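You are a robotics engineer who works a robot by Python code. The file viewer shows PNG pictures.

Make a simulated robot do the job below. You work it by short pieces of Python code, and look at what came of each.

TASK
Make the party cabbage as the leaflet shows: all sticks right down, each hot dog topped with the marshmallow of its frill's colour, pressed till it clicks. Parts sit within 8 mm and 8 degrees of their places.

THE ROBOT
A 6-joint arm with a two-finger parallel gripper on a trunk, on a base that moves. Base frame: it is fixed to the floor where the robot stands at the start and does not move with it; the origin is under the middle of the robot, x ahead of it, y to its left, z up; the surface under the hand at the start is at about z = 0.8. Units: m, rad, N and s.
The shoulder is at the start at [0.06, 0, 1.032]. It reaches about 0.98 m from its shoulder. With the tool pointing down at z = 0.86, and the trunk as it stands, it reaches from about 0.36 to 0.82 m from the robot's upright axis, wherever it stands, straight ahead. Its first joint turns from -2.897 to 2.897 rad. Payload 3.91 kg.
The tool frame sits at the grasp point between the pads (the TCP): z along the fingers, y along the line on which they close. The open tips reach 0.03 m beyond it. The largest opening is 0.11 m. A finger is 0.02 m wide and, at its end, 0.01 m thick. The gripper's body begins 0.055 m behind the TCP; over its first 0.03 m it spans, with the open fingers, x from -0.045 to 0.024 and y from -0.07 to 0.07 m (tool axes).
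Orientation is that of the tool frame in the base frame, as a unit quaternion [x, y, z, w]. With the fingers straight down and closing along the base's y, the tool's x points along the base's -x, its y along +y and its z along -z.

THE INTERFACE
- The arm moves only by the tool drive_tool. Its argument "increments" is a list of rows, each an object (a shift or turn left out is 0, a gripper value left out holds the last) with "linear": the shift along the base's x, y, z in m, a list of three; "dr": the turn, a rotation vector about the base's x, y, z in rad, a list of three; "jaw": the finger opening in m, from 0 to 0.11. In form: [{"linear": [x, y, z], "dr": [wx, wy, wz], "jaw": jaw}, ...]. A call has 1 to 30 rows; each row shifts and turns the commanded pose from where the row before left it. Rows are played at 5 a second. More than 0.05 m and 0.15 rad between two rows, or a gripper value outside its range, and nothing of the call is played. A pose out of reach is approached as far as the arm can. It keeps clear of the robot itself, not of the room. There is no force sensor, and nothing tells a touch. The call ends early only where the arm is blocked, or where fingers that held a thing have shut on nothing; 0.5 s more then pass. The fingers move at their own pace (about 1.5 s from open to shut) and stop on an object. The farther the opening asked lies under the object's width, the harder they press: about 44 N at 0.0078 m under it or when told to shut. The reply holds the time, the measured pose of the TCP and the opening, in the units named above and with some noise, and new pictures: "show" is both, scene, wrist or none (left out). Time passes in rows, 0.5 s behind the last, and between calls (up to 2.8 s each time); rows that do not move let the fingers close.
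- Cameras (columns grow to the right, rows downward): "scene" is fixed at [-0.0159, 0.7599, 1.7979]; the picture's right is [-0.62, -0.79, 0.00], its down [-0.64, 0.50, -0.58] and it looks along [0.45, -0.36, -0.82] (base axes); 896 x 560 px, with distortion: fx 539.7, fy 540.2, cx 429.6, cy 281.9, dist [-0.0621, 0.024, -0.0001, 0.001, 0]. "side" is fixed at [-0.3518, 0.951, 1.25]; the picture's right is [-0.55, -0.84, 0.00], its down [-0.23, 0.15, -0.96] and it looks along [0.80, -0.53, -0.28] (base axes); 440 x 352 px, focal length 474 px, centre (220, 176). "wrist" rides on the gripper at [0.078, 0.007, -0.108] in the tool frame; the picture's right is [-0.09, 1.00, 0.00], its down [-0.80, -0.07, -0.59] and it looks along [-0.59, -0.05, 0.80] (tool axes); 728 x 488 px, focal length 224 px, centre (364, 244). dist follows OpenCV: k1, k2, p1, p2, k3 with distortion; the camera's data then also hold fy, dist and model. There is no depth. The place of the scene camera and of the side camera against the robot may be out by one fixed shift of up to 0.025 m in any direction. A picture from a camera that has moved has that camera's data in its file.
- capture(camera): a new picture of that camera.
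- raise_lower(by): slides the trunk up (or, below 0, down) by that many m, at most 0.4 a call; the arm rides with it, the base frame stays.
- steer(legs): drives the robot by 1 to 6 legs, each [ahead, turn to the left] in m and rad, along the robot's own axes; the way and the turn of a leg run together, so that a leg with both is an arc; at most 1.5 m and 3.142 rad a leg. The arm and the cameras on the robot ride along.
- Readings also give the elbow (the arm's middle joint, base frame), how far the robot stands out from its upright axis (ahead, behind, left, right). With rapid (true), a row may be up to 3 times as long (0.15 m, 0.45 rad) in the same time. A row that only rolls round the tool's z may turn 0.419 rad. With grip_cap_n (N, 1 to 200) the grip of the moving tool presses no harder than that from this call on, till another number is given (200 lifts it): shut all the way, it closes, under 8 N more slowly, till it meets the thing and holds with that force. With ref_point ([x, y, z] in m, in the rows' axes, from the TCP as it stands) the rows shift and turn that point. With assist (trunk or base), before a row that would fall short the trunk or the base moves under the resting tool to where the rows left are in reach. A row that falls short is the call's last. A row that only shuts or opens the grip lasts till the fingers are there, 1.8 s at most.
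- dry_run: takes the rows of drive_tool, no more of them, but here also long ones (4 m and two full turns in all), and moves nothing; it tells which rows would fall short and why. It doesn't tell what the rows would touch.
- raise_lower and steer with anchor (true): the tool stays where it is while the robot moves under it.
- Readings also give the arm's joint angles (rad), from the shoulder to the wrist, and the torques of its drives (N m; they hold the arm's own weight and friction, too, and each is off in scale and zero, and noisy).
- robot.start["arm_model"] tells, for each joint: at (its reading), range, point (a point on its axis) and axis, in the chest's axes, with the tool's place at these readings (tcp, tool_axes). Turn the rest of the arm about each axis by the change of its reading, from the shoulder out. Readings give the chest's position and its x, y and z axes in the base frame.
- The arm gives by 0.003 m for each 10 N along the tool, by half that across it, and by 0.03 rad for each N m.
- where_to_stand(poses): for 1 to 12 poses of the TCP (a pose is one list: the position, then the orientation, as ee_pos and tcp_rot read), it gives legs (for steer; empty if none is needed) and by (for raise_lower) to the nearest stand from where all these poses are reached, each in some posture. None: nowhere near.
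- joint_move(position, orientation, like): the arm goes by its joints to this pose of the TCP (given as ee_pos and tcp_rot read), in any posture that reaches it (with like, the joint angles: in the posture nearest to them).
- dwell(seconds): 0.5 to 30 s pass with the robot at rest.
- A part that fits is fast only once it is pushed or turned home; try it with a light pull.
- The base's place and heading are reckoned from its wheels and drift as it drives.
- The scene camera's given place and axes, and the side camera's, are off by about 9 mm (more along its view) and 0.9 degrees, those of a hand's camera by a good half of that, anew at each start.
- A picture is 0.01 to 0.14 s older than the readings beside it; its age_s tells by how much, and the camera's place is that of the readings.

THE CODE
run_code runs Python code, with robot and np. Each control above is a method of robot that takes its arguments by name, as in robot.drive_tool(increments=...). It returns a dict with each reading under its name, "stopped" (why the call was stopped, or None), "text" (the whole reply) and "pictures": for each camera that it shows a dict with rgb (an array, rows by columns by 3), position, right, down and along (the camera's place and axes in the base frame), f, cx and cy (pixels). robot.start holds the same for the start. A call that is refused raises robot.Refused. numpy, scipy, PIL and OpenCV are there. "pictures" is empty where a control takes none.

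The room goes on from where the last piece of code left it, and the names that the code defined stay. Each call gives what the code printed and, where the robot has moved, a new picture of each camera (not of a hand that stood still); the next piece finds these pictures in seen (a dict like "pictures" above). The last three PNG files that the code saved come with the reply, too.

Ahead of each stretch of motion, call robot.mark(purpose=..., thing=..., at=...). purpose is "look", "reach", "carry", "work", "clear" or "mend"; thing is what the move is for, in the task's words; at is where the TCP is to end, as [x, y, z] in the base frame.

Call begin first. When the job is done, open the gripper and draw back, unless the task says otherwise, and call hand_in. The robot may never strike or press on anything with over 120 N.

Request:
begin()

```text
The code runs in /workdir/runs/start0.
time: 0.0
ee_pos: [0.3711, 0.2206, 1.1538]
tcp_rot: [0.0, 1.0, 0.0, 0.0]
gripper_width: 0.1102
joint angles: [-0.616, -0.051, 0.0, 1.922, 0.0, 1.271, 0.616]
joint torques: [0.39, -9.2, -0.02, -7.63, -0.05, -0.05, -0.02]
elbow: [0.0754, 0.009, 1.4324]
trunk travel left (down, up): [-0.457, 0.153]
robot x, y, heading: [0.0011, 0.0014, -0.002]
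stands out: [0.426, 0.26, 0.291, 0.263]
chest position: [0.0005, 0.0009, 1.0312]
chest axes: [[1.0, 0.0, 0.0], [0.0, 1.0, 0.0], [0.0, 0.0, 1.0]]
at 0 s; pictures: scene, wrist, side
```

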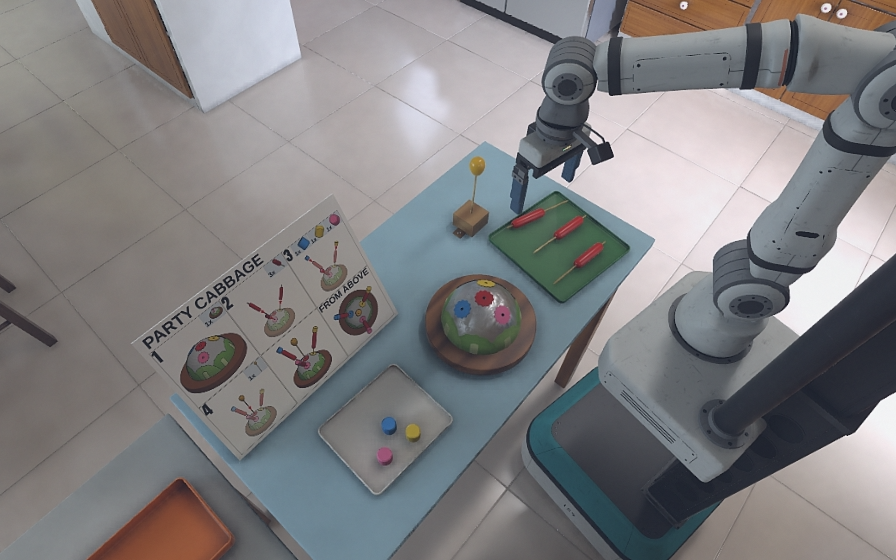

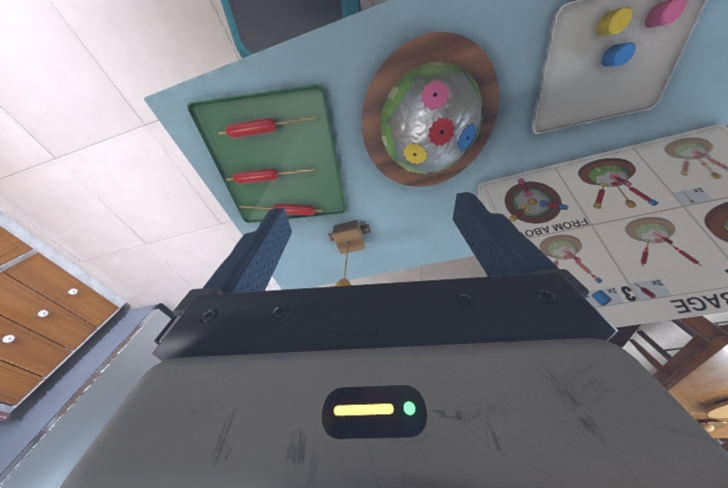

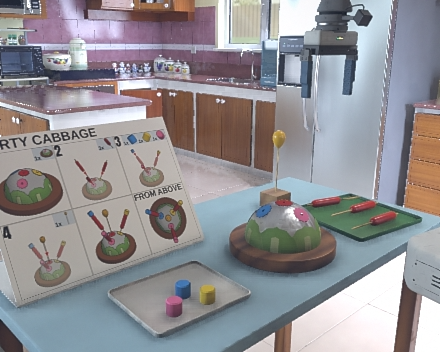

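```python
from PIL import Image
import cv2, os
print(robot.start.keys())
P=robot.start['pictures']
for k,v in P.items():
    print(k,{a:b for a,b in v.items() if a!='rgb'})
print(robot.start['arm_model'])
def crop(pic,box,s,name):
    im=Image.fromarray(pic['rgb'] if isinstance(pic,dict) else pic).crop(box)
    im=im.resize((int(im.width*s),int(im.height*s)),Image.LANCZOS); im.save(name)
crop(P['scene'],(120,180,410,470),4,'a.png')
crop(P['side'],(0,110,220,310),5,'b.png')
crop(P['wrist'],(470,110,728,330),4.5,'c.png')
```

```text
dict_keys(['stopped', 'text', 'time', 'ee_pos', 'tcp_rot', 'gripper_width', 'joint angles', 'joint torques', 'elbow', 'trunk travel left (down, up)', 'robot x, y, heading', 'stands out', 'chest position', 'chest axes', 'pictures', 'arm_model'])
scene {'position': array([-0.0159,  0.7599,  1.7979]), 'right': array([-0.6176, -0.7865,  0.    ]), 'down': array([-0.6416,  0.5038, -0.5784]), 'along': array([ 0.4549, -0.3572, -0.8158]), 'f': 539.7, 'cx': 429.6, 'cy': 281.9, 'fy': 540.2, 'dist': array([-0.0621,  0.024 , -0.0001,  0.001 ,  0.    ]), 'model': 'radial', 'age_s': 0.096}
wrist {'position': array([0.2937, 0.2286, 1.2631]), 'right': array([ 8.650e-02,  9.962e-01, -7.000e-04]), 'down': array([ 0.8017, -0.0692,  0.5938]), 'along': array([ 0.5915, -0.0519, -0.8046]), 'f': 224.0, 'cx': 364.0, 'cy': 244.0, 'age_s': 0.082}
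side {'position': array([-0.3518,  0.951 ,  1.25  ]), 'right': array([-0.5474, -0.8369,  0.    ]), 'down': array([-0.2323,  0.1519, -0.9607]), 'along': array([ 0.804 , -0.5259, -0.2775]), 'f': 473.9, 'cx': 220.0, 'cy': 176.0, 'age_s': 0.108}
{'at': [-0.6154, -0.05044, 0.0, 1.92178, -0.00017, 1.27025, 0.61523], 'range': [[-2.86234, 2.86234], [-1.46608, 2.05949], [0.0, 0.0], [0.03491, 2.56563], [-2.86234, 2.86234], [-2.00713, 2.00713], [-3.00197, 3.00197]], 'point': [[0.06, 0.0, -0.1598], [0.06, 0.0, 0.0002], [0.055, -0.0035, 0.12], [0.0743, 0.0101, 0.4016], [0.1758, 0.0818, 0.4026], [0.372, 0.2205, 0.3282], [0.372, 0.2205, 0.2582]], 'axis': [[0.0, 0.0, -1.0], [-0.5772, 0.8166, 0.0], [0.0, 0.0, 0.0], [-0.5772, 0.8166, 0.0], [0.78, 0.5514, -0.2959], [-0.5772, 0.8166, -0.0001], [0.0001, 0.0, -1.0]], 'slides': [False, False, False, False, False, False, False], 'tcp': [0.372, 0.2205, 0.1232], 'tool_axes': [[-1.0, -0.0001, -0.0001], [-0.0001, 1.0, 0.0], [0.0001, 0.0, -1.0]]}
at 0 s; pictures: a.png, b.png, c.png
```

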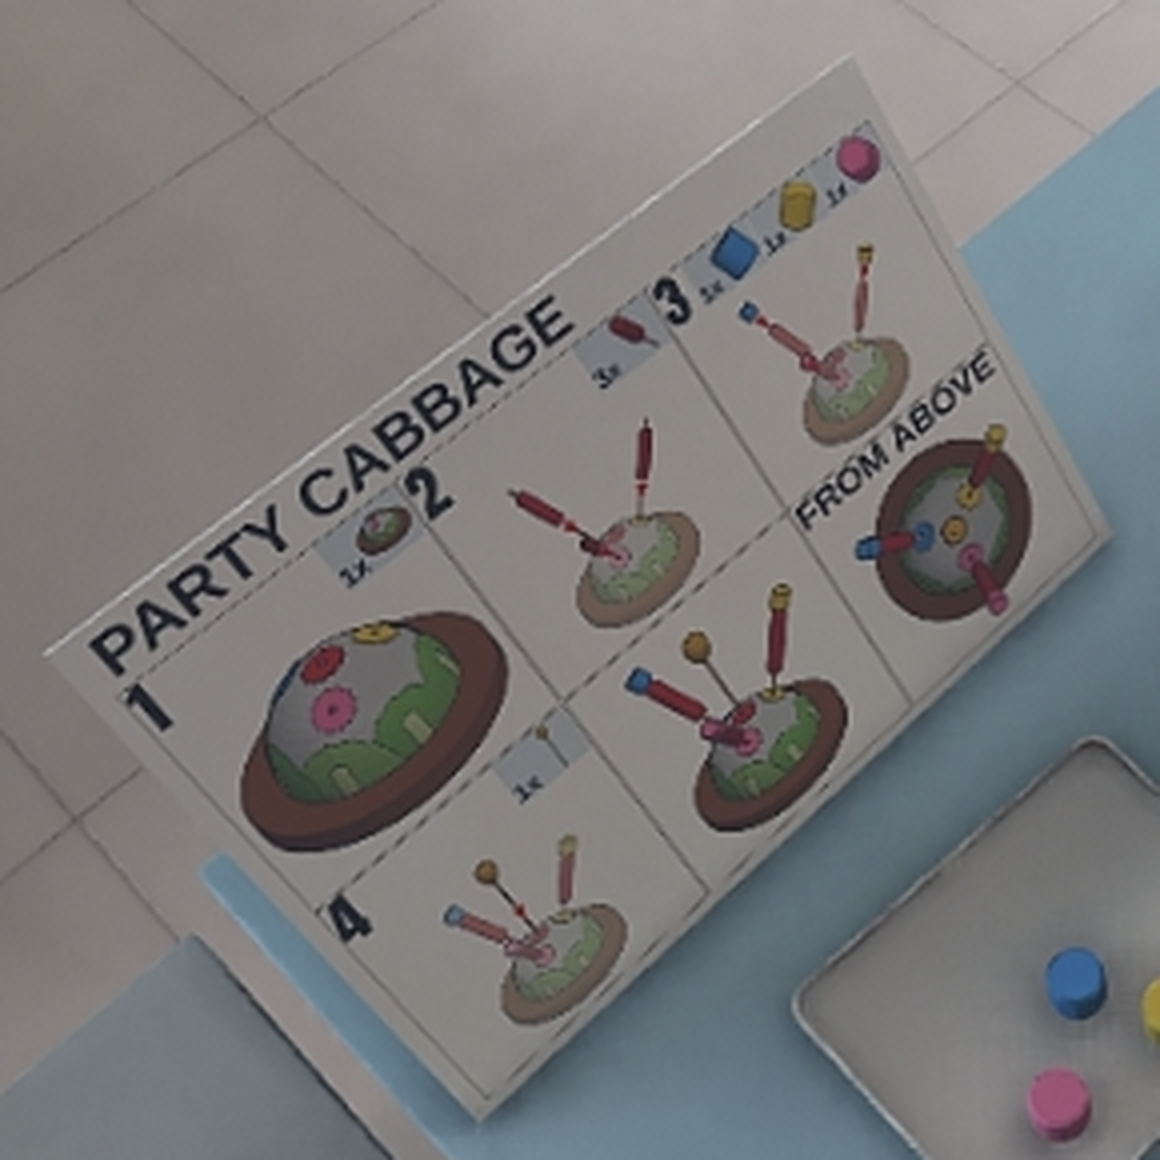

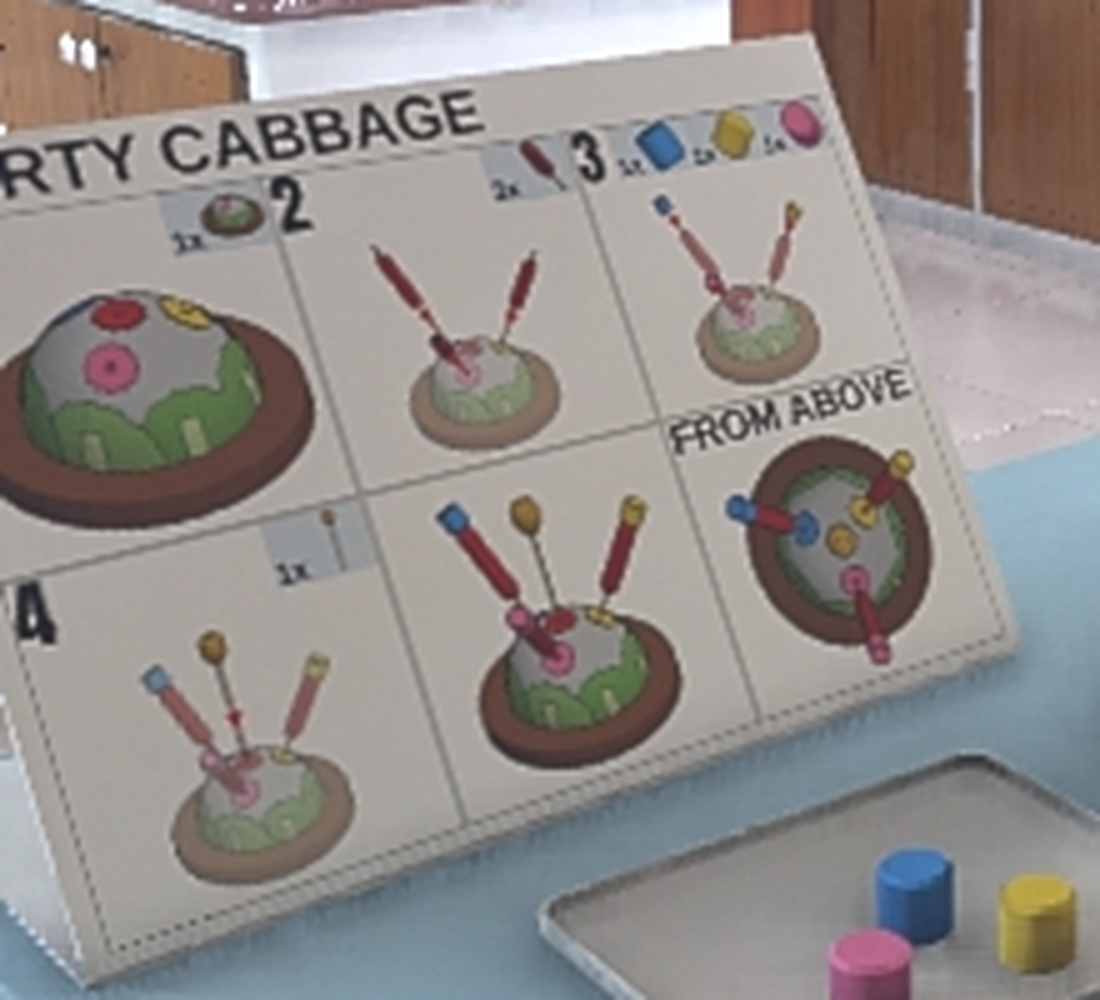

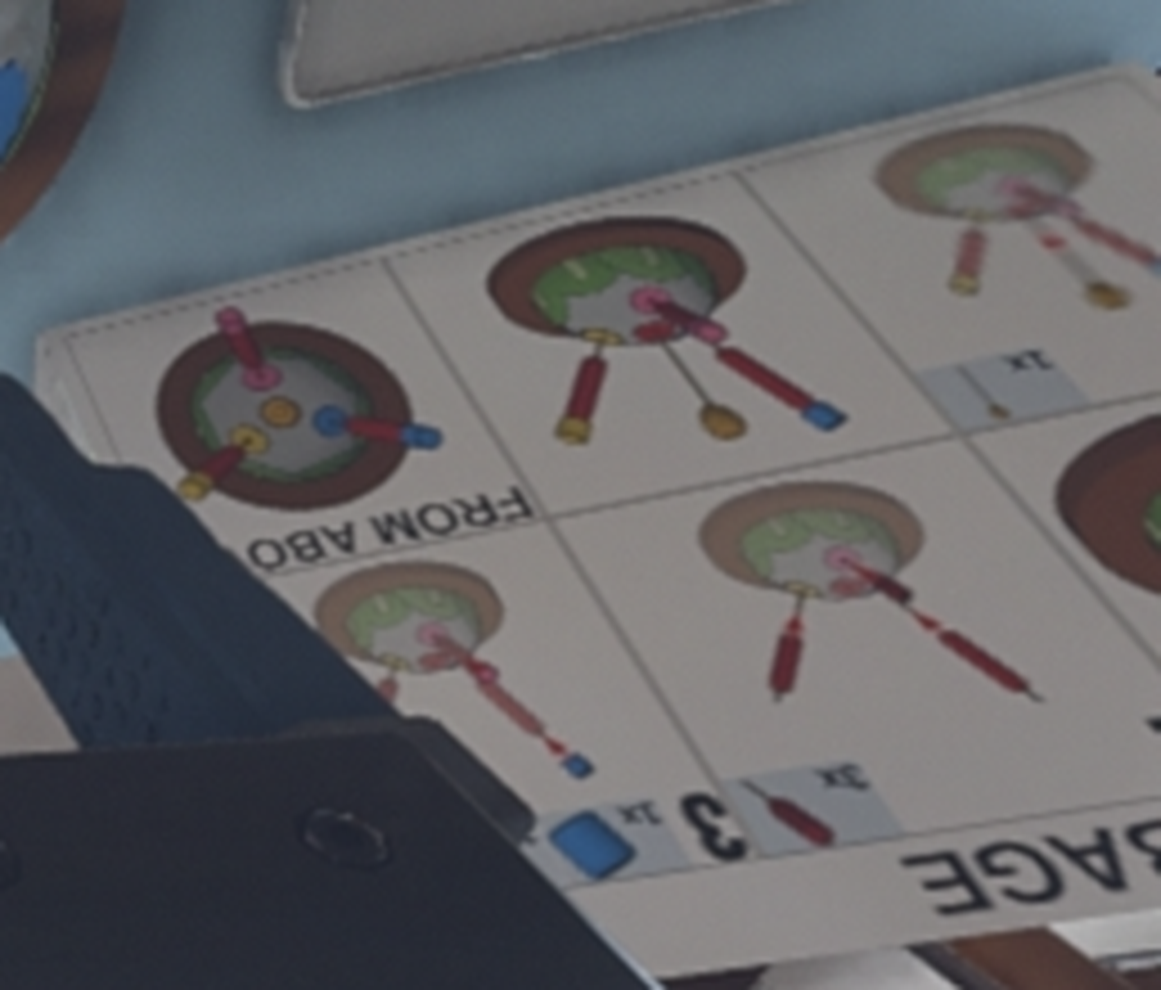

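```python
def stack(cam,n=6):
    L=[]
    for i in range(n):
        r=robot.capture(camera=cam); p=r['pictures'][cam]; L.append(p)
    q=dict(L[-1]); q['rgb']=np.clip(np.mean([p['rgb'].astype(float) for p in L],0)+.5,0,255).astype(np.uint8)
    for k in ('position','right','down','along'): q[k]=np.mean([p[k] for p in L],0)
    return q
S0={c:stack(c) for c in ('scene','side','wrist')}
crop(S0['scene'],(410,140,650,390),5,'a.png')
crop(S0['side'],(210,115,440,290),5.5,'b.png')
crop(S0['wrist'],(170,10,520,300),4,'c.png')
r=robot.capture(camera='wrist');print(r['text']); print({a:b for a,b in S0['wrist'].items() if a!='rgb'})
```

```text
taken
{'position': array([0.2937, 0.2286, 1.2631]), 'right': array([ 8.650e-02,  9.962e-01, -7.000e-04]), 'down': array([ 0.8017, -0.0692,  0.5938]), 'along': array([ 0.5915, -0.0519, -0.8046]), 'f': 224.0, 'cx': 364.0, 'cy': 244.0, 'age_s': 0.082}
at 0 s; pictures: a.png, b.png, c.png
```

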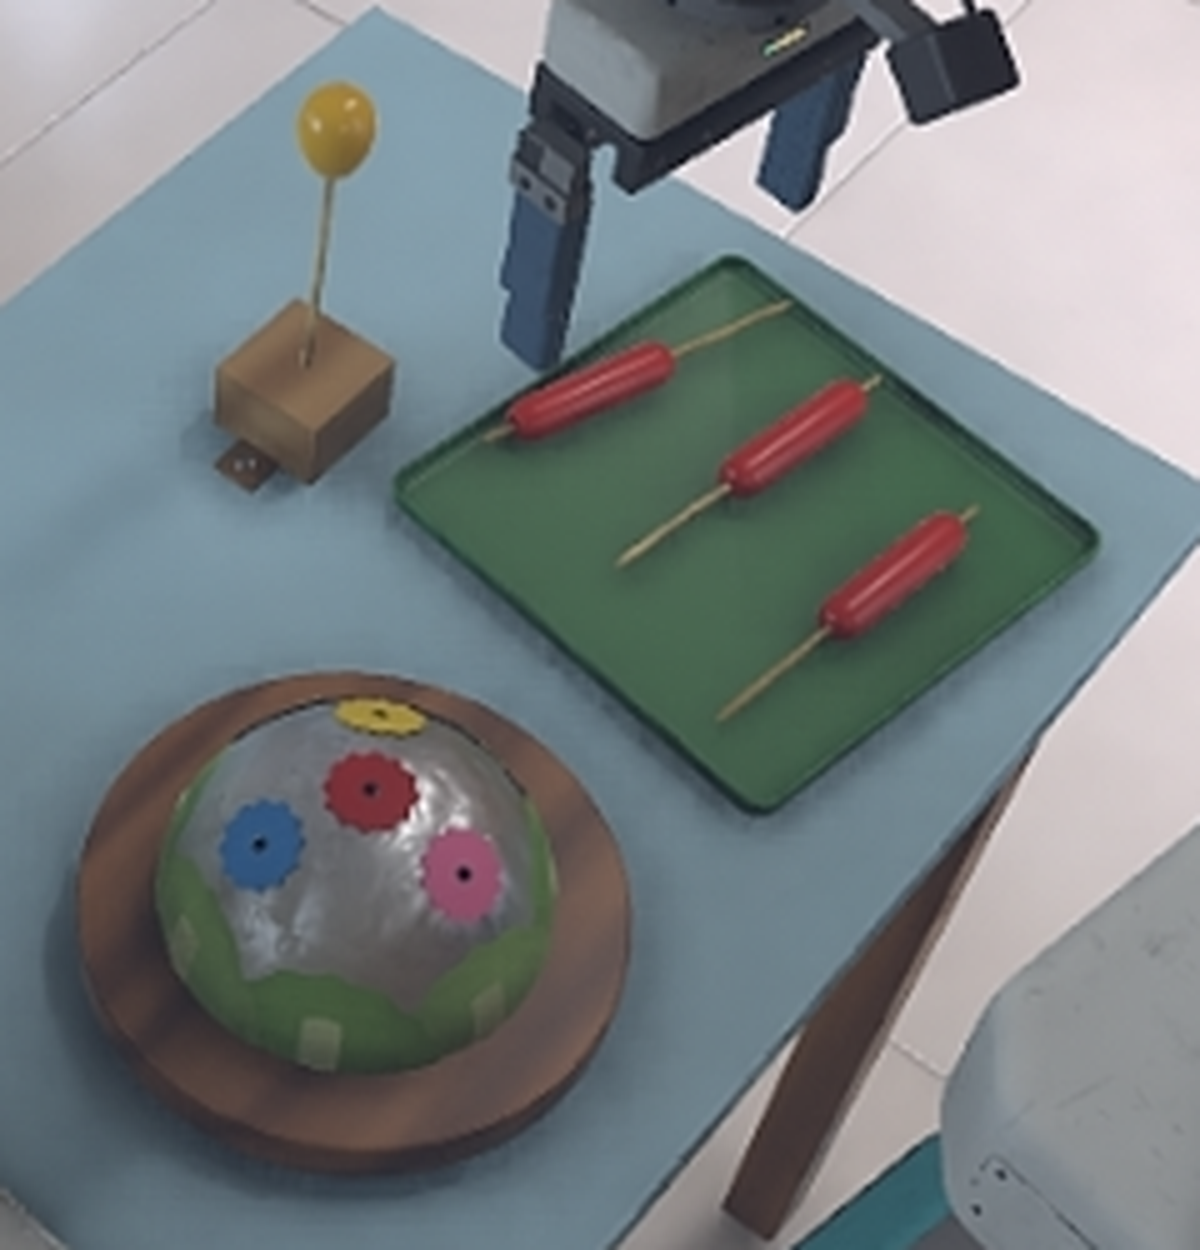

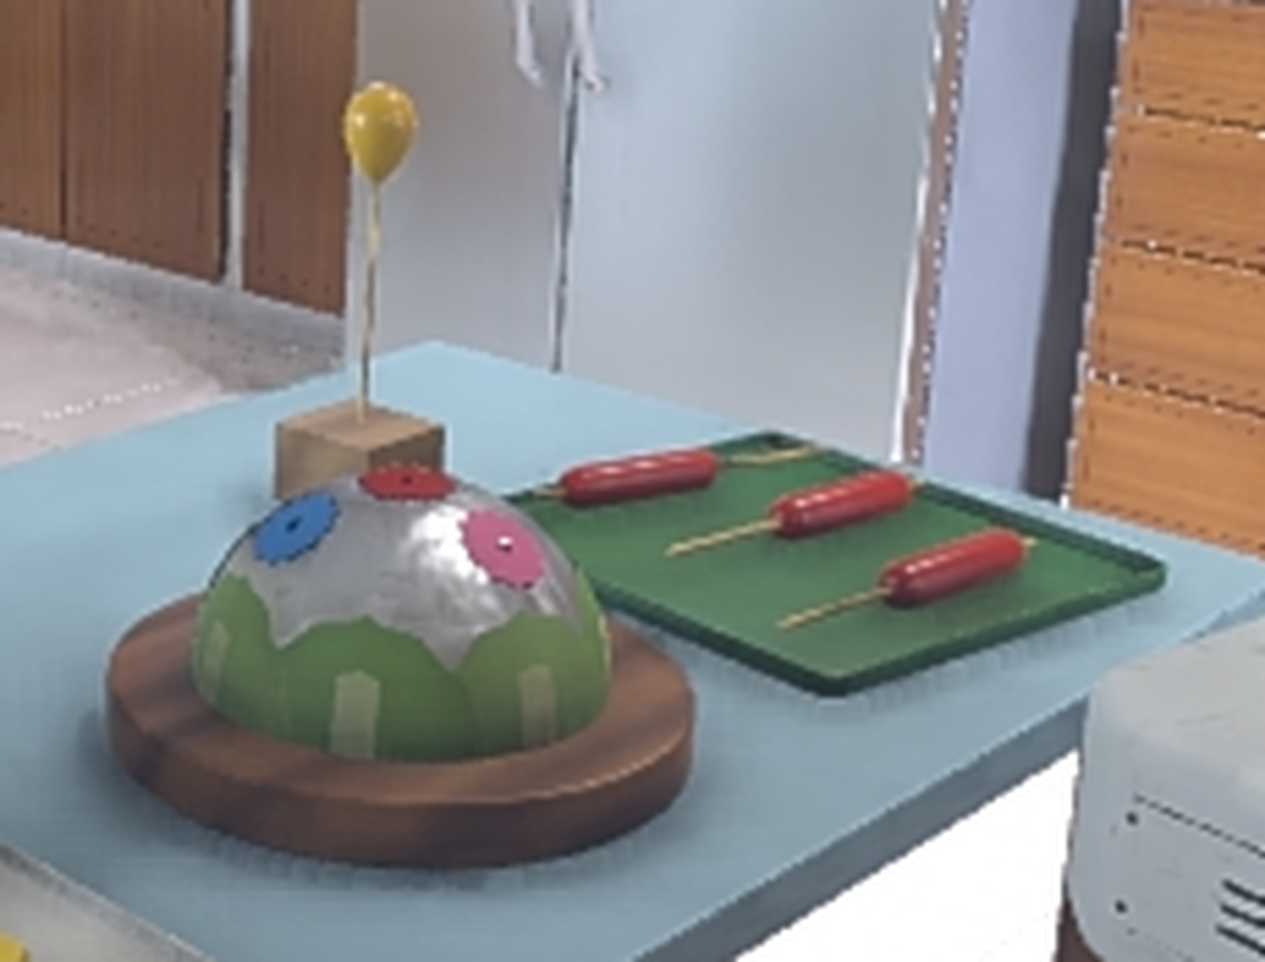

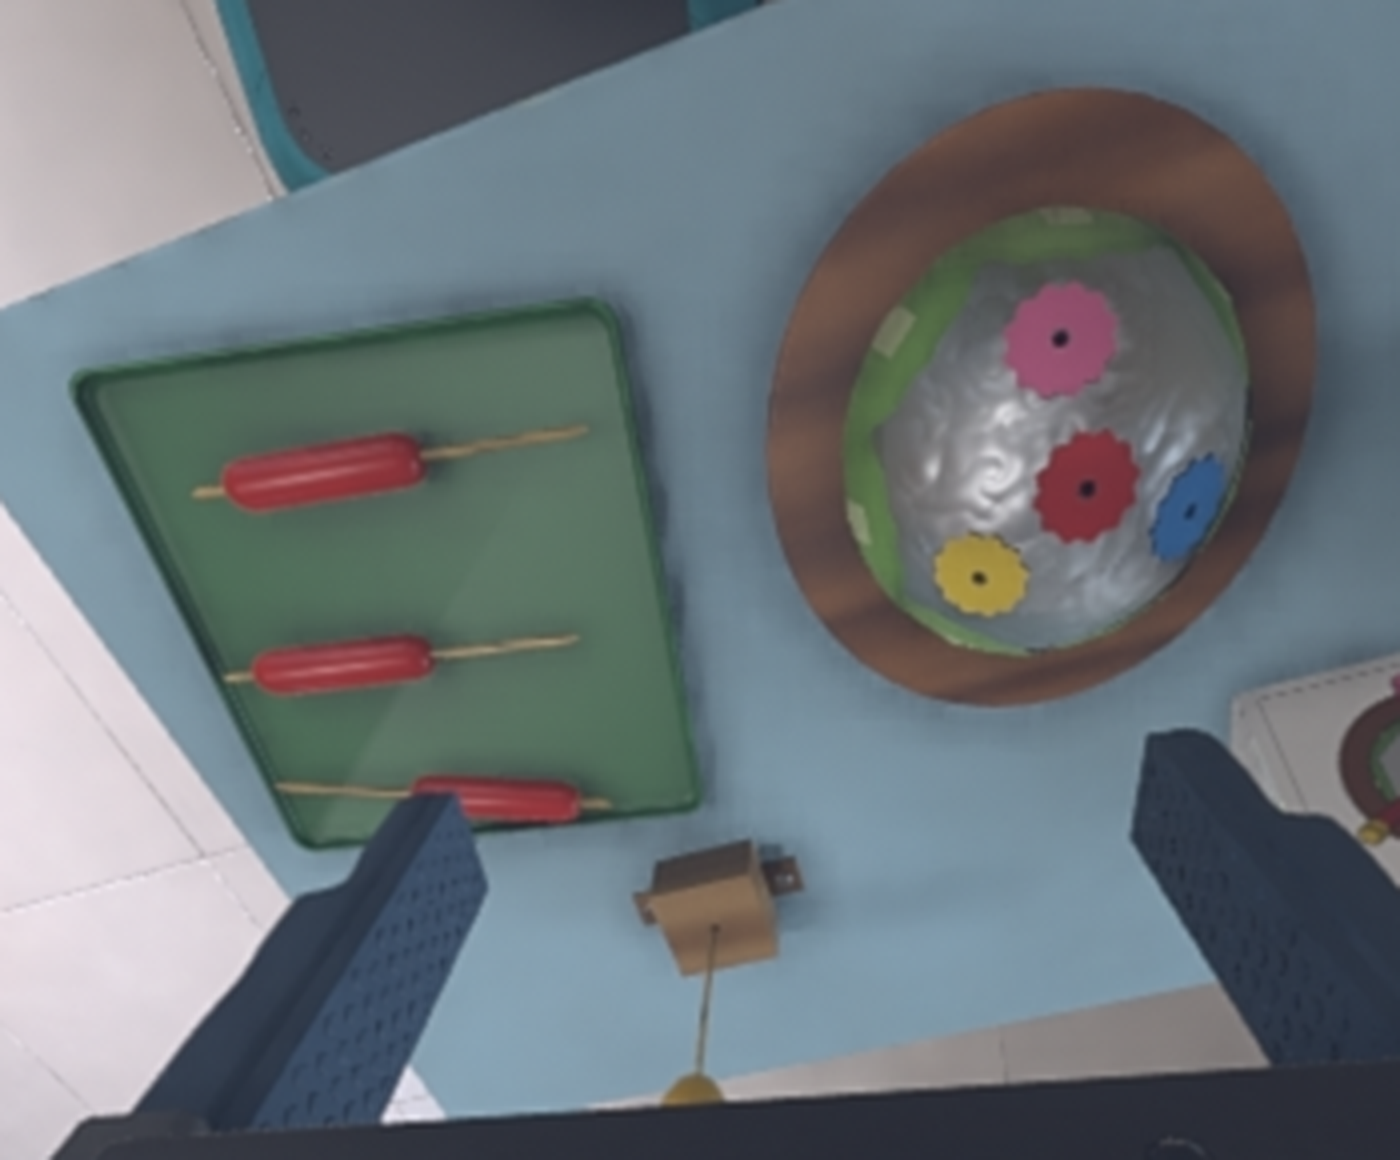

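```python
from scipy.spatial.transform import Rotation as Rot
from scipy.optimize import least_squares
np.set_printoptions(precision=4,suppress=True,linewidth=160)
def camR(p):
    R=np.array([p['right'],p['down'],p['along']]).T
    U,_,Vt=np.linalg.svd(R); return U@Vt
def proj(p,X):
    X=np.atleast_2d(X); Y=(X-p['position'])@camR(p)
    x=Y[:,0]/Y[:,2]; y=Y[:,1]/Y[:,2]
    if 'dist' in p:
        k1,k2,p1,p2,k3=p['dist']; r2=x*x+y*y; f=1+k1*r2+k2*r2*r2+k3*r2**3
        x,y=x*f+2*p1*x*y+p2*(r2+2*x*x), y*f+p1*(r2+2*y*y)+2*p2*x*y
    return np.squeeze(np.stack([p['f']*x+p['cx'],p.get('fy',p['f'])*y+p['cy']],1))
def ray(p,uv):
    x=(uv[0]-p['cx'])/p['f']; y=(uv[1]-p['cy'])/p.get('fy',p['f'])
    if 'dist' in p:
        x,y=cv2.undistortPoints(np.array([[[x,y]]],float),np.eye(3),np.array(p['dist'],float))[0,0]
    d=camR(p)@np.array([x,y,1.]); return np.array(p['position']),d/np.linalg.norm(d)
def onz(p,uv,z):
    o,d=ray(p,uv); return o+d*(z-o[2])/d[2]
def tri(obs):
    A=np.zeros((3,3));b=np.zeros(3)
    for p,uv in obs:
        o,d=ray(p,uv);M=np.eye(3)-np.outer(d,d);A+=M;b+=M@o
    X=np.linalg.solve(A,b)
    X=least_squares(lambda X:np.concatenate([proj(p,X)-uv for p,uv in obs]),X).x
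    return X,[proj(p,X)-uv for p,uv in obs]
sc=lambda x,y:np.array([410+x/5,140+y/5]); sd=lambda x,y:np.array([210+x/5.5,115+y/5.5]); wr=lambda x,y:np.array([170+x/4,10+y/4])
O0={
'red':dict(scene=sc(370,789.5),side=sd(407,481),wrist=wr(1087,488)),
'blue':dict(scene=sc(259.5,845),side=sd(292,526),wrist=wr(1190,511)),
'pink':dict(scene=sc(464.5,874.5),side=sd(505,545),wrist=wr(1060,339)),
'yellow':dict(scene=sc(381,714),wrist=wr(979,578)),
'Al':dict(scene=sc(718,720),side=sd(778,627),wrist=wr(588,430)),
'As':dict(scene=sc(977,510),side=sd(1036,541),wrist=wr(192,494)),
'Bl':dict(scene=sc(618,565),side=sd(667,552),wrist=wr(579,638)),
'Bs':dict(scene=sc(880,378),side=sd(922,482),wrist=wr(225,679)),
'Cl':dict(scene=sc(792,304),side=sd(820,451),wrist=wr(277,788)),
'Cs':dict(scene=sc(484,440),side=sd(535,494),wrist=wr(612,804)),
'bh':dict(scene=sc(305,362),side=sd(362,422),wrist=wr(715,930)),
}
for k,o in O0.items():
    X,e=tri([(S0[c],uv) for c,uv in o.items()]); print(k,X,np.round(e,1).tolist())
crop(S0['scene'],(310,355,470,505),7,'a.png')
crop(S0['side'],(100,250,260,345),7,'b.png')
crop(S0['wrist'],(520,0,728,150),6,'c.png')
```

```text
red [0.3627 0.3266 0.9286] [[1.3, 5.7], [-1.2, -3.5], [-1.4, 1.8]]
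blue [0.377  0.3692 0.9138] [[1.3, 5.3], [-0.8, -3.2], [-1.2, 2.0]]
pink [0.3192 0.3166 0.9142] [[0.7, 5.1], [-1.6, -3.6], [-1.7, 1.0]]
yellow [0.3895 0.294  0.9315] [[2.6, 2.3], [0.8, 2.3]]
Al [0.3404 0.1394 0.8333] [[-0.8, 5.6], [-2.0, -2.9], [-3.1, 1.2]]
As [ 0.3516 -0.0442  0.8271] [[-1.2, 5.7], [-2.4, -1.3], [-3.5, 1.8]]
Bl [0.4273 0.1154 0.8347] [[-0.8, 5.9], [-1.8, -2.8], [-3.4, 1.8]]
Bs [ 0.436  -0.0701  0.826 ] [[-1.4, 5.7], [-1.9, -1.2], [-3.7, 2.3]]
Cl [ 0.4984 -0.0717  0.8247] [[-2.3, 5.6], [-0.9, -1.3], [-3.9, 2.5]]
Cs [0.5183 0.1121 0.8347] [[-0.4, 6.0], [-2.1, -2.6], [-3.6, 2.3]]
bh [0.5904 0.1608 0.8598] [[0.2, 5.8], [-2.0, -2.4], [-3.2, 2.8]]
at 0 s; pictures: a.png, b.png, c.png
```

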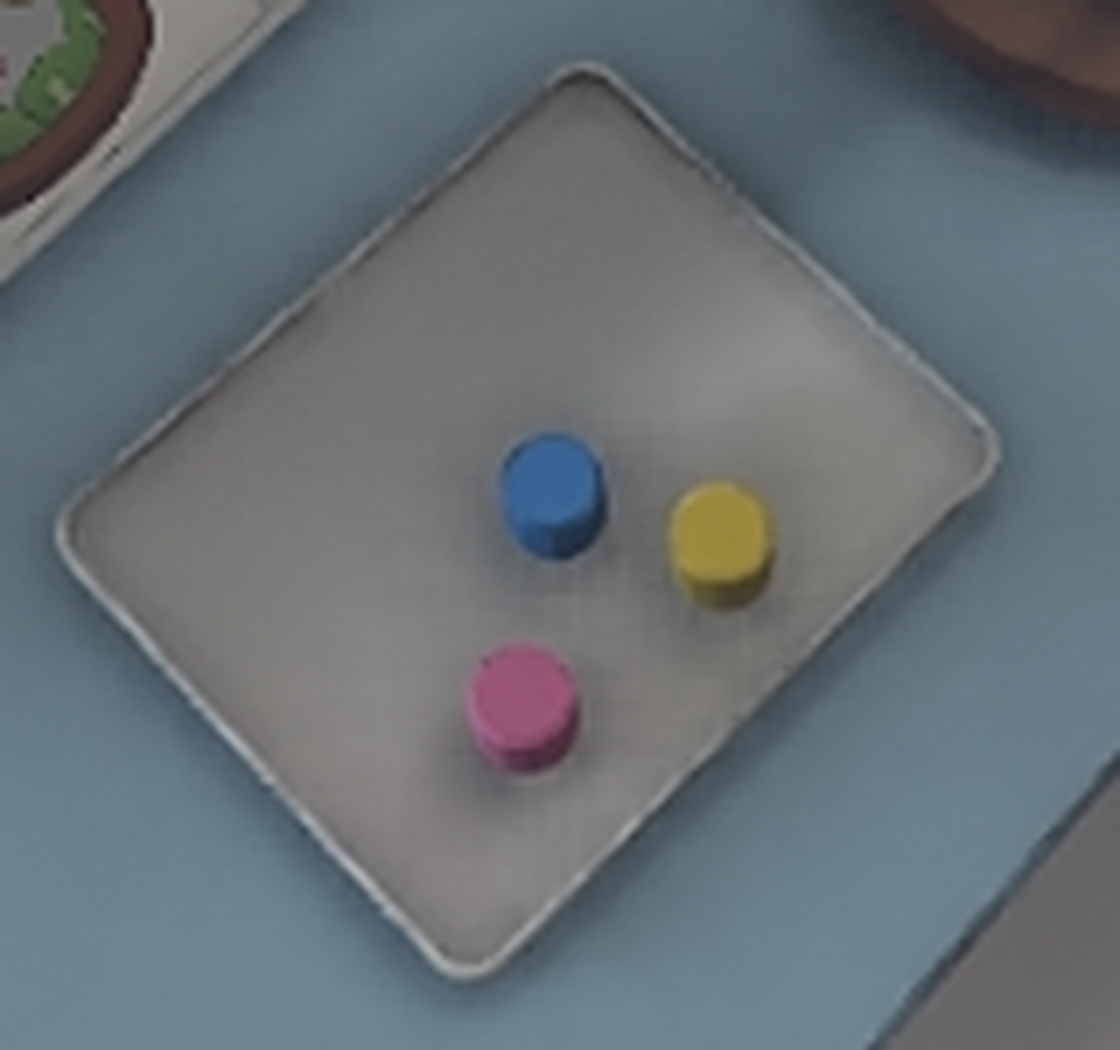

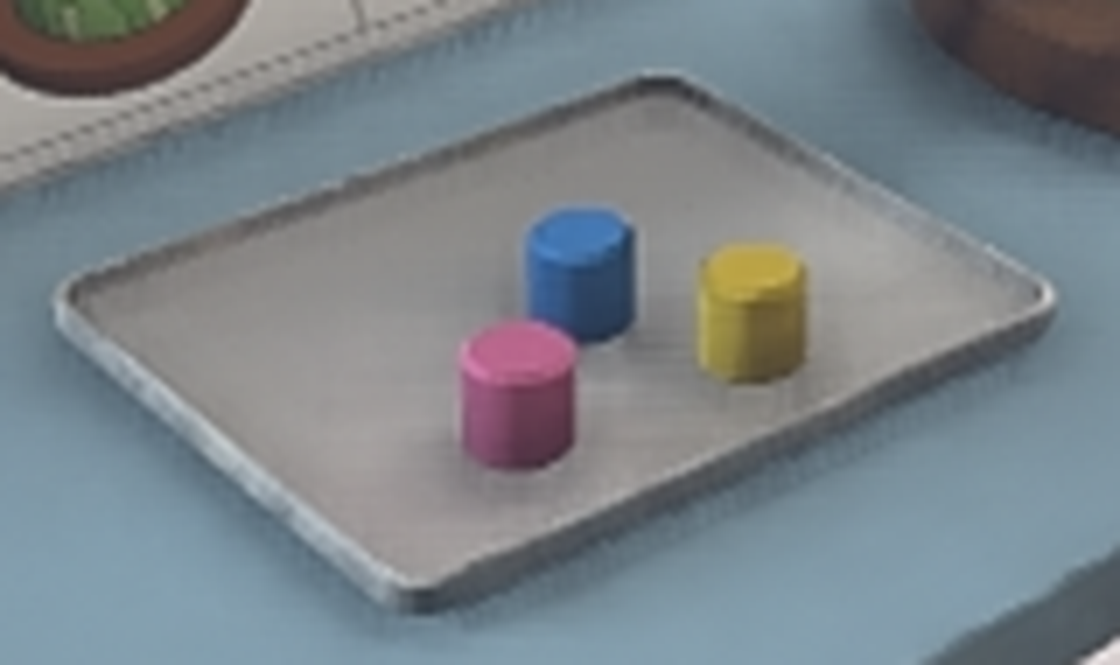

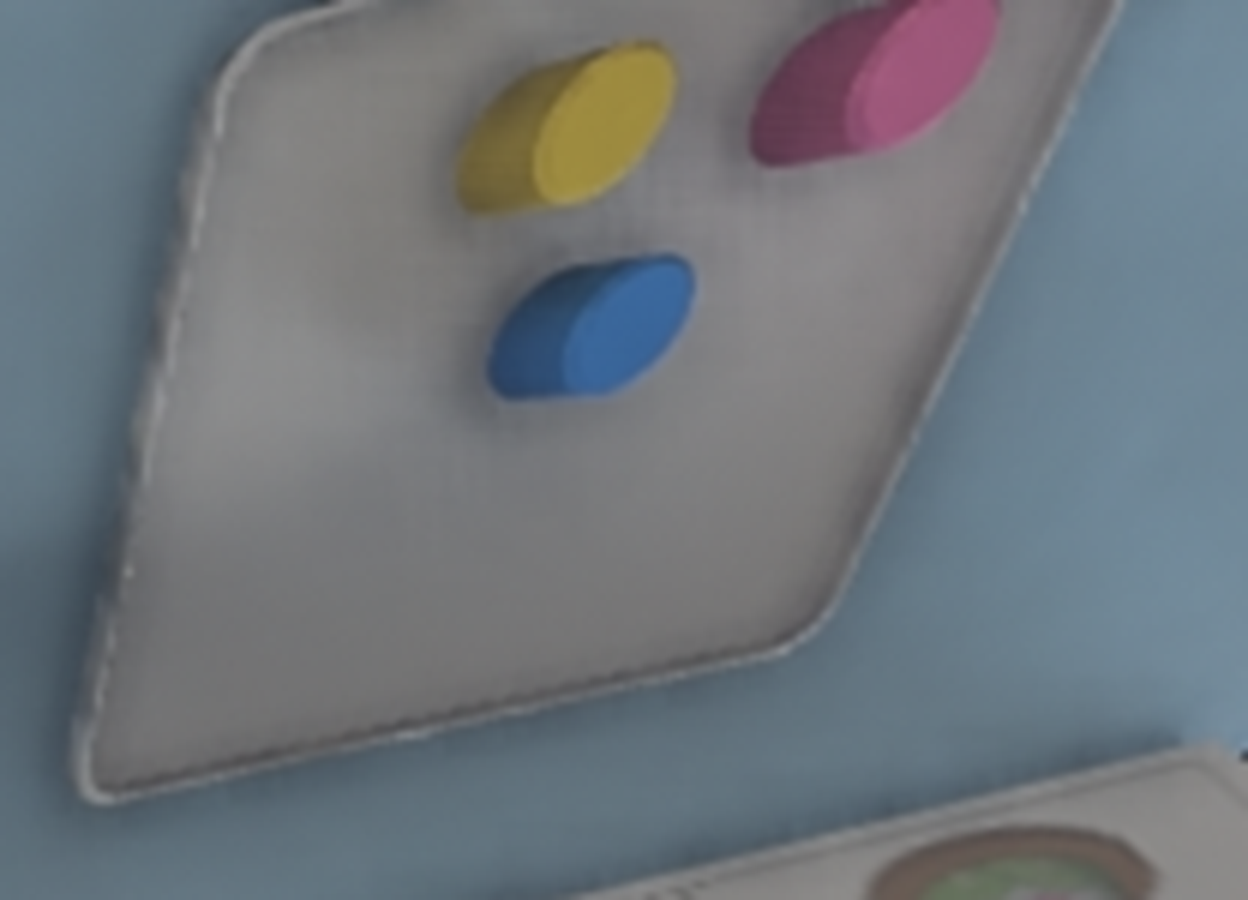

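```python
from PIL import ImageDraw
def cropm(pic,box,s,name,pts=(),lines=(),gain=1.0):
    a=pic['rgb']
    if gain!=1: a=np.clip(a.astype(float)*gain,0,255).astype(np.uint8)
    im=Image.fromarray(a).crop(box); im=im.resize((int(im.width*s),int(im.height*s)),Image.BICUBIC); d=ImageDraw.Draw(im)
    f=lambda uv:((uv[0]-box[0])*s,(uv[1]-box[1])*s)
    for uv in pts:
        x,y=f(uv); d.line([x-5,y,x+5,y],fill=(0,255,0)); d.line([x,y-5,x,y+5],fill=(0,255,0))
    for L in lines: d.line([f(u) for u in L],fill=(0,255,255))
    if name: im.save(name)
    return im
p0=np.array(robot.start['ee_pos']);R0=Rot.from_quat(robot.start['tcp_rot']).as_matrix()
tips=np.array([[x,s*y,.03] for s in(1,-1) for x in(-.01,.01) for y in(.055,.065)])
W=p0+tips@R0.T
cropm(S0['scene'],(495,120,625,225),9,'a.png',proj(S0['scene'],W),gain=1.4)
cropm(S0['side'],(285,0,385,110),9,'b.png',proj(S0['side'],W),gain=1.3)
cropm(S0['wrist'],(190,170,570,320),4,'c.png',proj(S0['wrist'],W),gain=1.6)
```

```text
at 0 s; pictures: a.png, b.png, c.png
```

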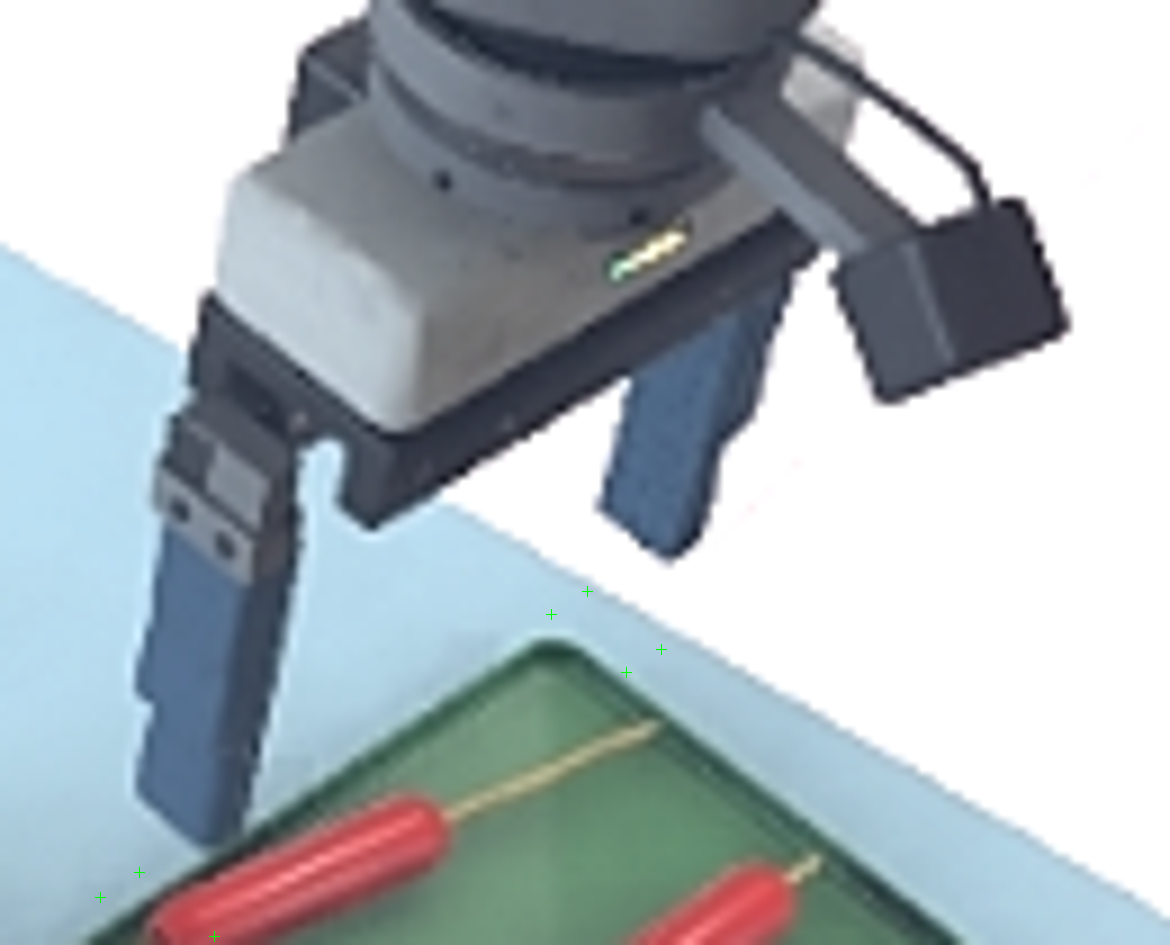

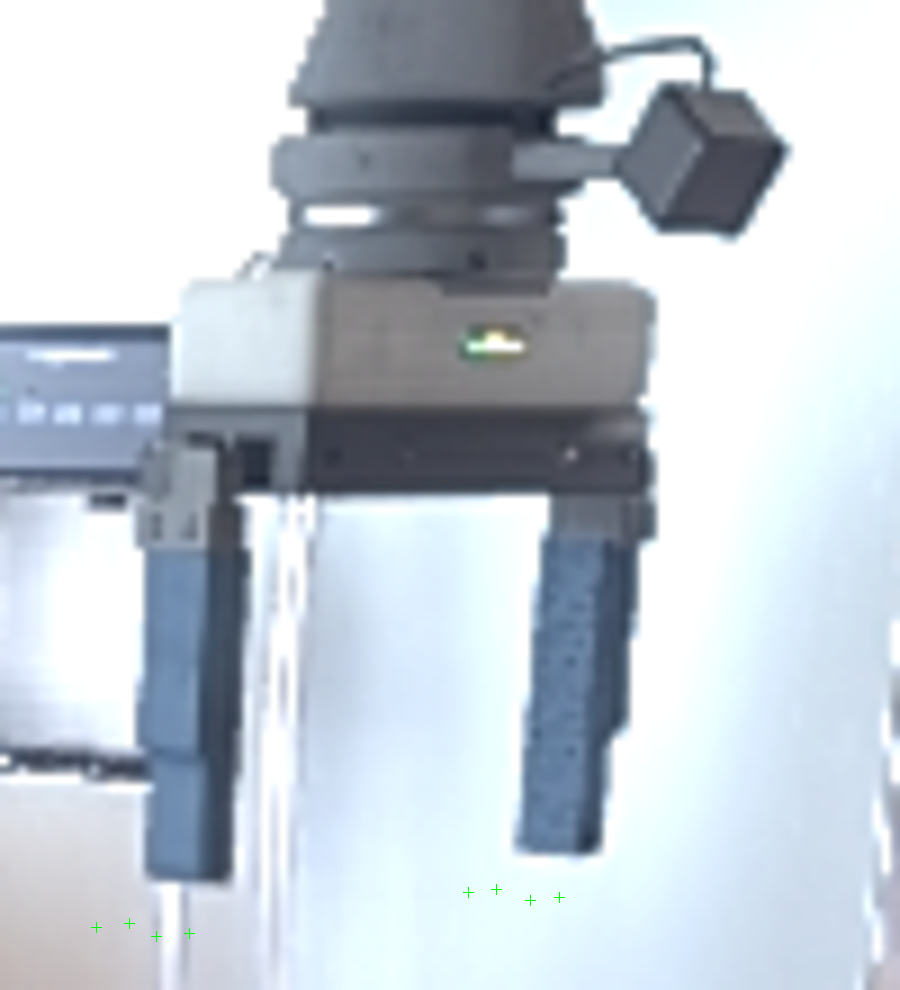

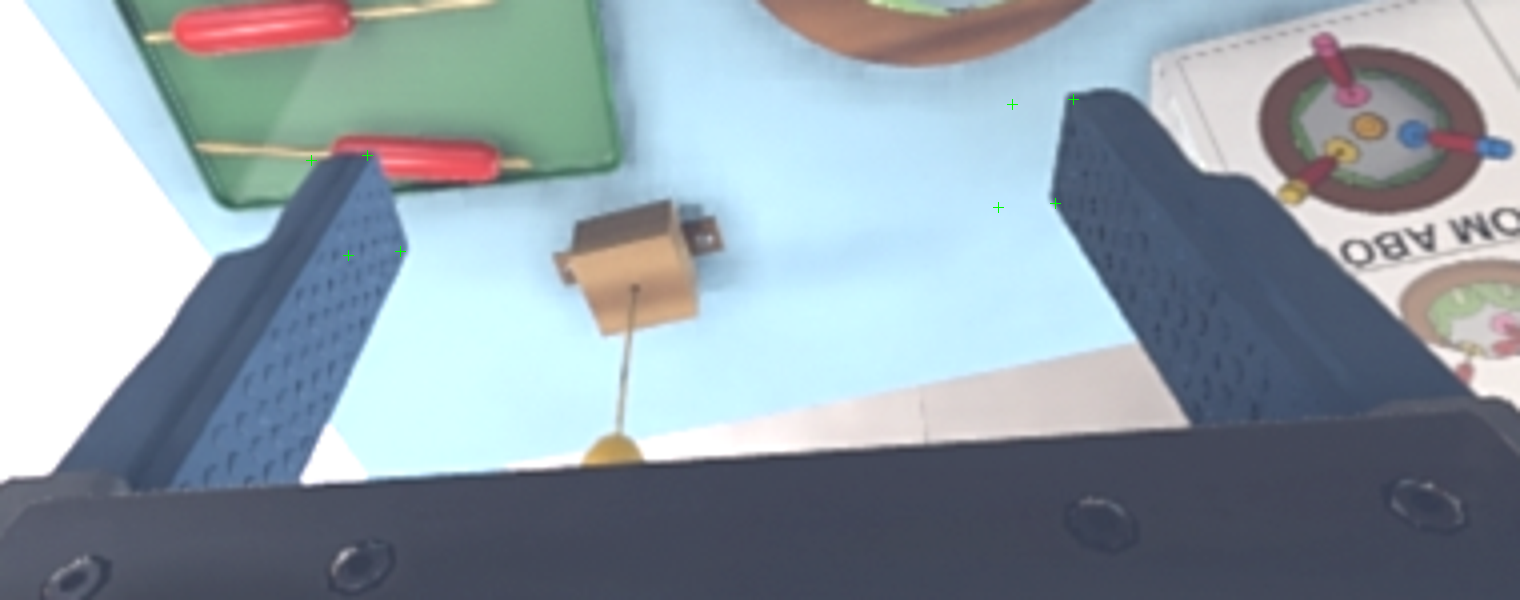

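```python
def mosaic(items,name,r=12,s=10,cols=5,gain=1.3):
    # items: (label,pic,uv)
    n=len(items); rows=(n+cols-1)//cols; w=2*r*s
    M=Image.new('RGB',(cols*w,rows*w))
    for i,(lab,pic,uv) in enumerate(items):
        a=np.clip(pic['rgb'].astype(float)*gain,0,255).astype(np.uint8)
        A=np.array([[1/s,0,uv[0]-r+.5/s-.5],[0,1/s,uv[1]-r+.5/s-.5]])
        t=cv2.warpAffine(a,A,(w,w),flags=cv2.INTER_CUBIC|cv2.WARP_INVERSE_MAP)
        im=Image.fromarray(t); d=ImageDraw.Draw(im); c=w/2
        d.line([c-4,c,c+4,c],fill=(0,255,0)); d.line([c,c-4,c,c+4],fill=(0,255,0)); d.text((3,3),lab,fill=(255,0,0)); d.rectangle([0,0,w-1,w-1],outline=(0,0,0))
        M.paste(im,((i%cols)*w,(i//cols)*w))
    M.save(name)
s2=lambda x,y:np.array([310+x/7,355+y/7]); d2=lambda x,y:np.array([100+x/7,250+y/7]); w2=lambda x,y:np.array([520+x/6,y/6])
O0.update({
'mB':dict(scene=s2(552,482),side=d2(581,235),wrist=w2(630,326)),
'mY':dict(scene=s2(720,531),side=d2(753,271),wrist=w2(606,123)),
'mP':dict(scene=s2(522,695),side=d2(518,352),wrist=w2(924,68)),
'bal':dict(scene=sc(337,126),side=sd(380,123)),
'k1':dict(scene=sc(300,298),wrist=wr(682,976)),
'k2':dict(scene=sc(394,361),side=sd(445,425),wrist=wr(651,895)),
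'k3':dict(scene=sc(314,431),side=sd(369,447),wrist=wr(756,871)),
'k4':dict(scene=sc(216,368),side=sd(276,421),wrist=wr(777,956)),
't1':dict(scene=np.array([654.5,240.]),wrist=np.array([144.5,98.])),
't2':dict(scene=sc(378,6),side=sd(436,340)),
'L1':dict(scene=np.array([120+953/4,180+530/4]),side=np.array([842/5,110+541/5]),wrist=np.array([470+280/4.5,110+411/4.5])),
'L2':dict(scene=np.array([120+696/4,180+647/4]),side=np.array([525/5,110+514/5]),wrist=np.array([470+722/4.5,110+421/4.5])),
'L3':dict(scene=np.array([120+486/4,180+872/4]),side=np.array([212/5,110+647/5]),wrist=np.array([470+1107/4.5,110+294/4.5])),
'L4':dict(scene=np.array([120+562/4,180+699/4]),side=np.array([361/5,110+496/5]),wrist=np.array([470+962/4.5,110+436/4.5])),
'L5':dict(scene=np.array([120+787/4,180+514/4]),side=np.array([661/5,110+423/5]),wrist=np.array([470+549/4.5,110+520/4.5])),
'L6':dict(scene=np.array([120+735/4,180+254/4]),side=np.array([660/5,110+146/5]),wrist=np.array([470+593/4.5,110+845/4.5])),
'L7':dict(scene=np.array([120+852/4,180+55/4]),side=np.array([811/5,110+33/5])),
})
it=[(k+' '+c,S0[c],uv) for k,o in O0.items() for c,uv in o.items()]
mosaic(it[:32],'a.png',r=9,cols=7);mosaic(it[32:],'b.png',r=9,cols=7)
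```

```text
at 0 s; pictures: a.png, b.png
```

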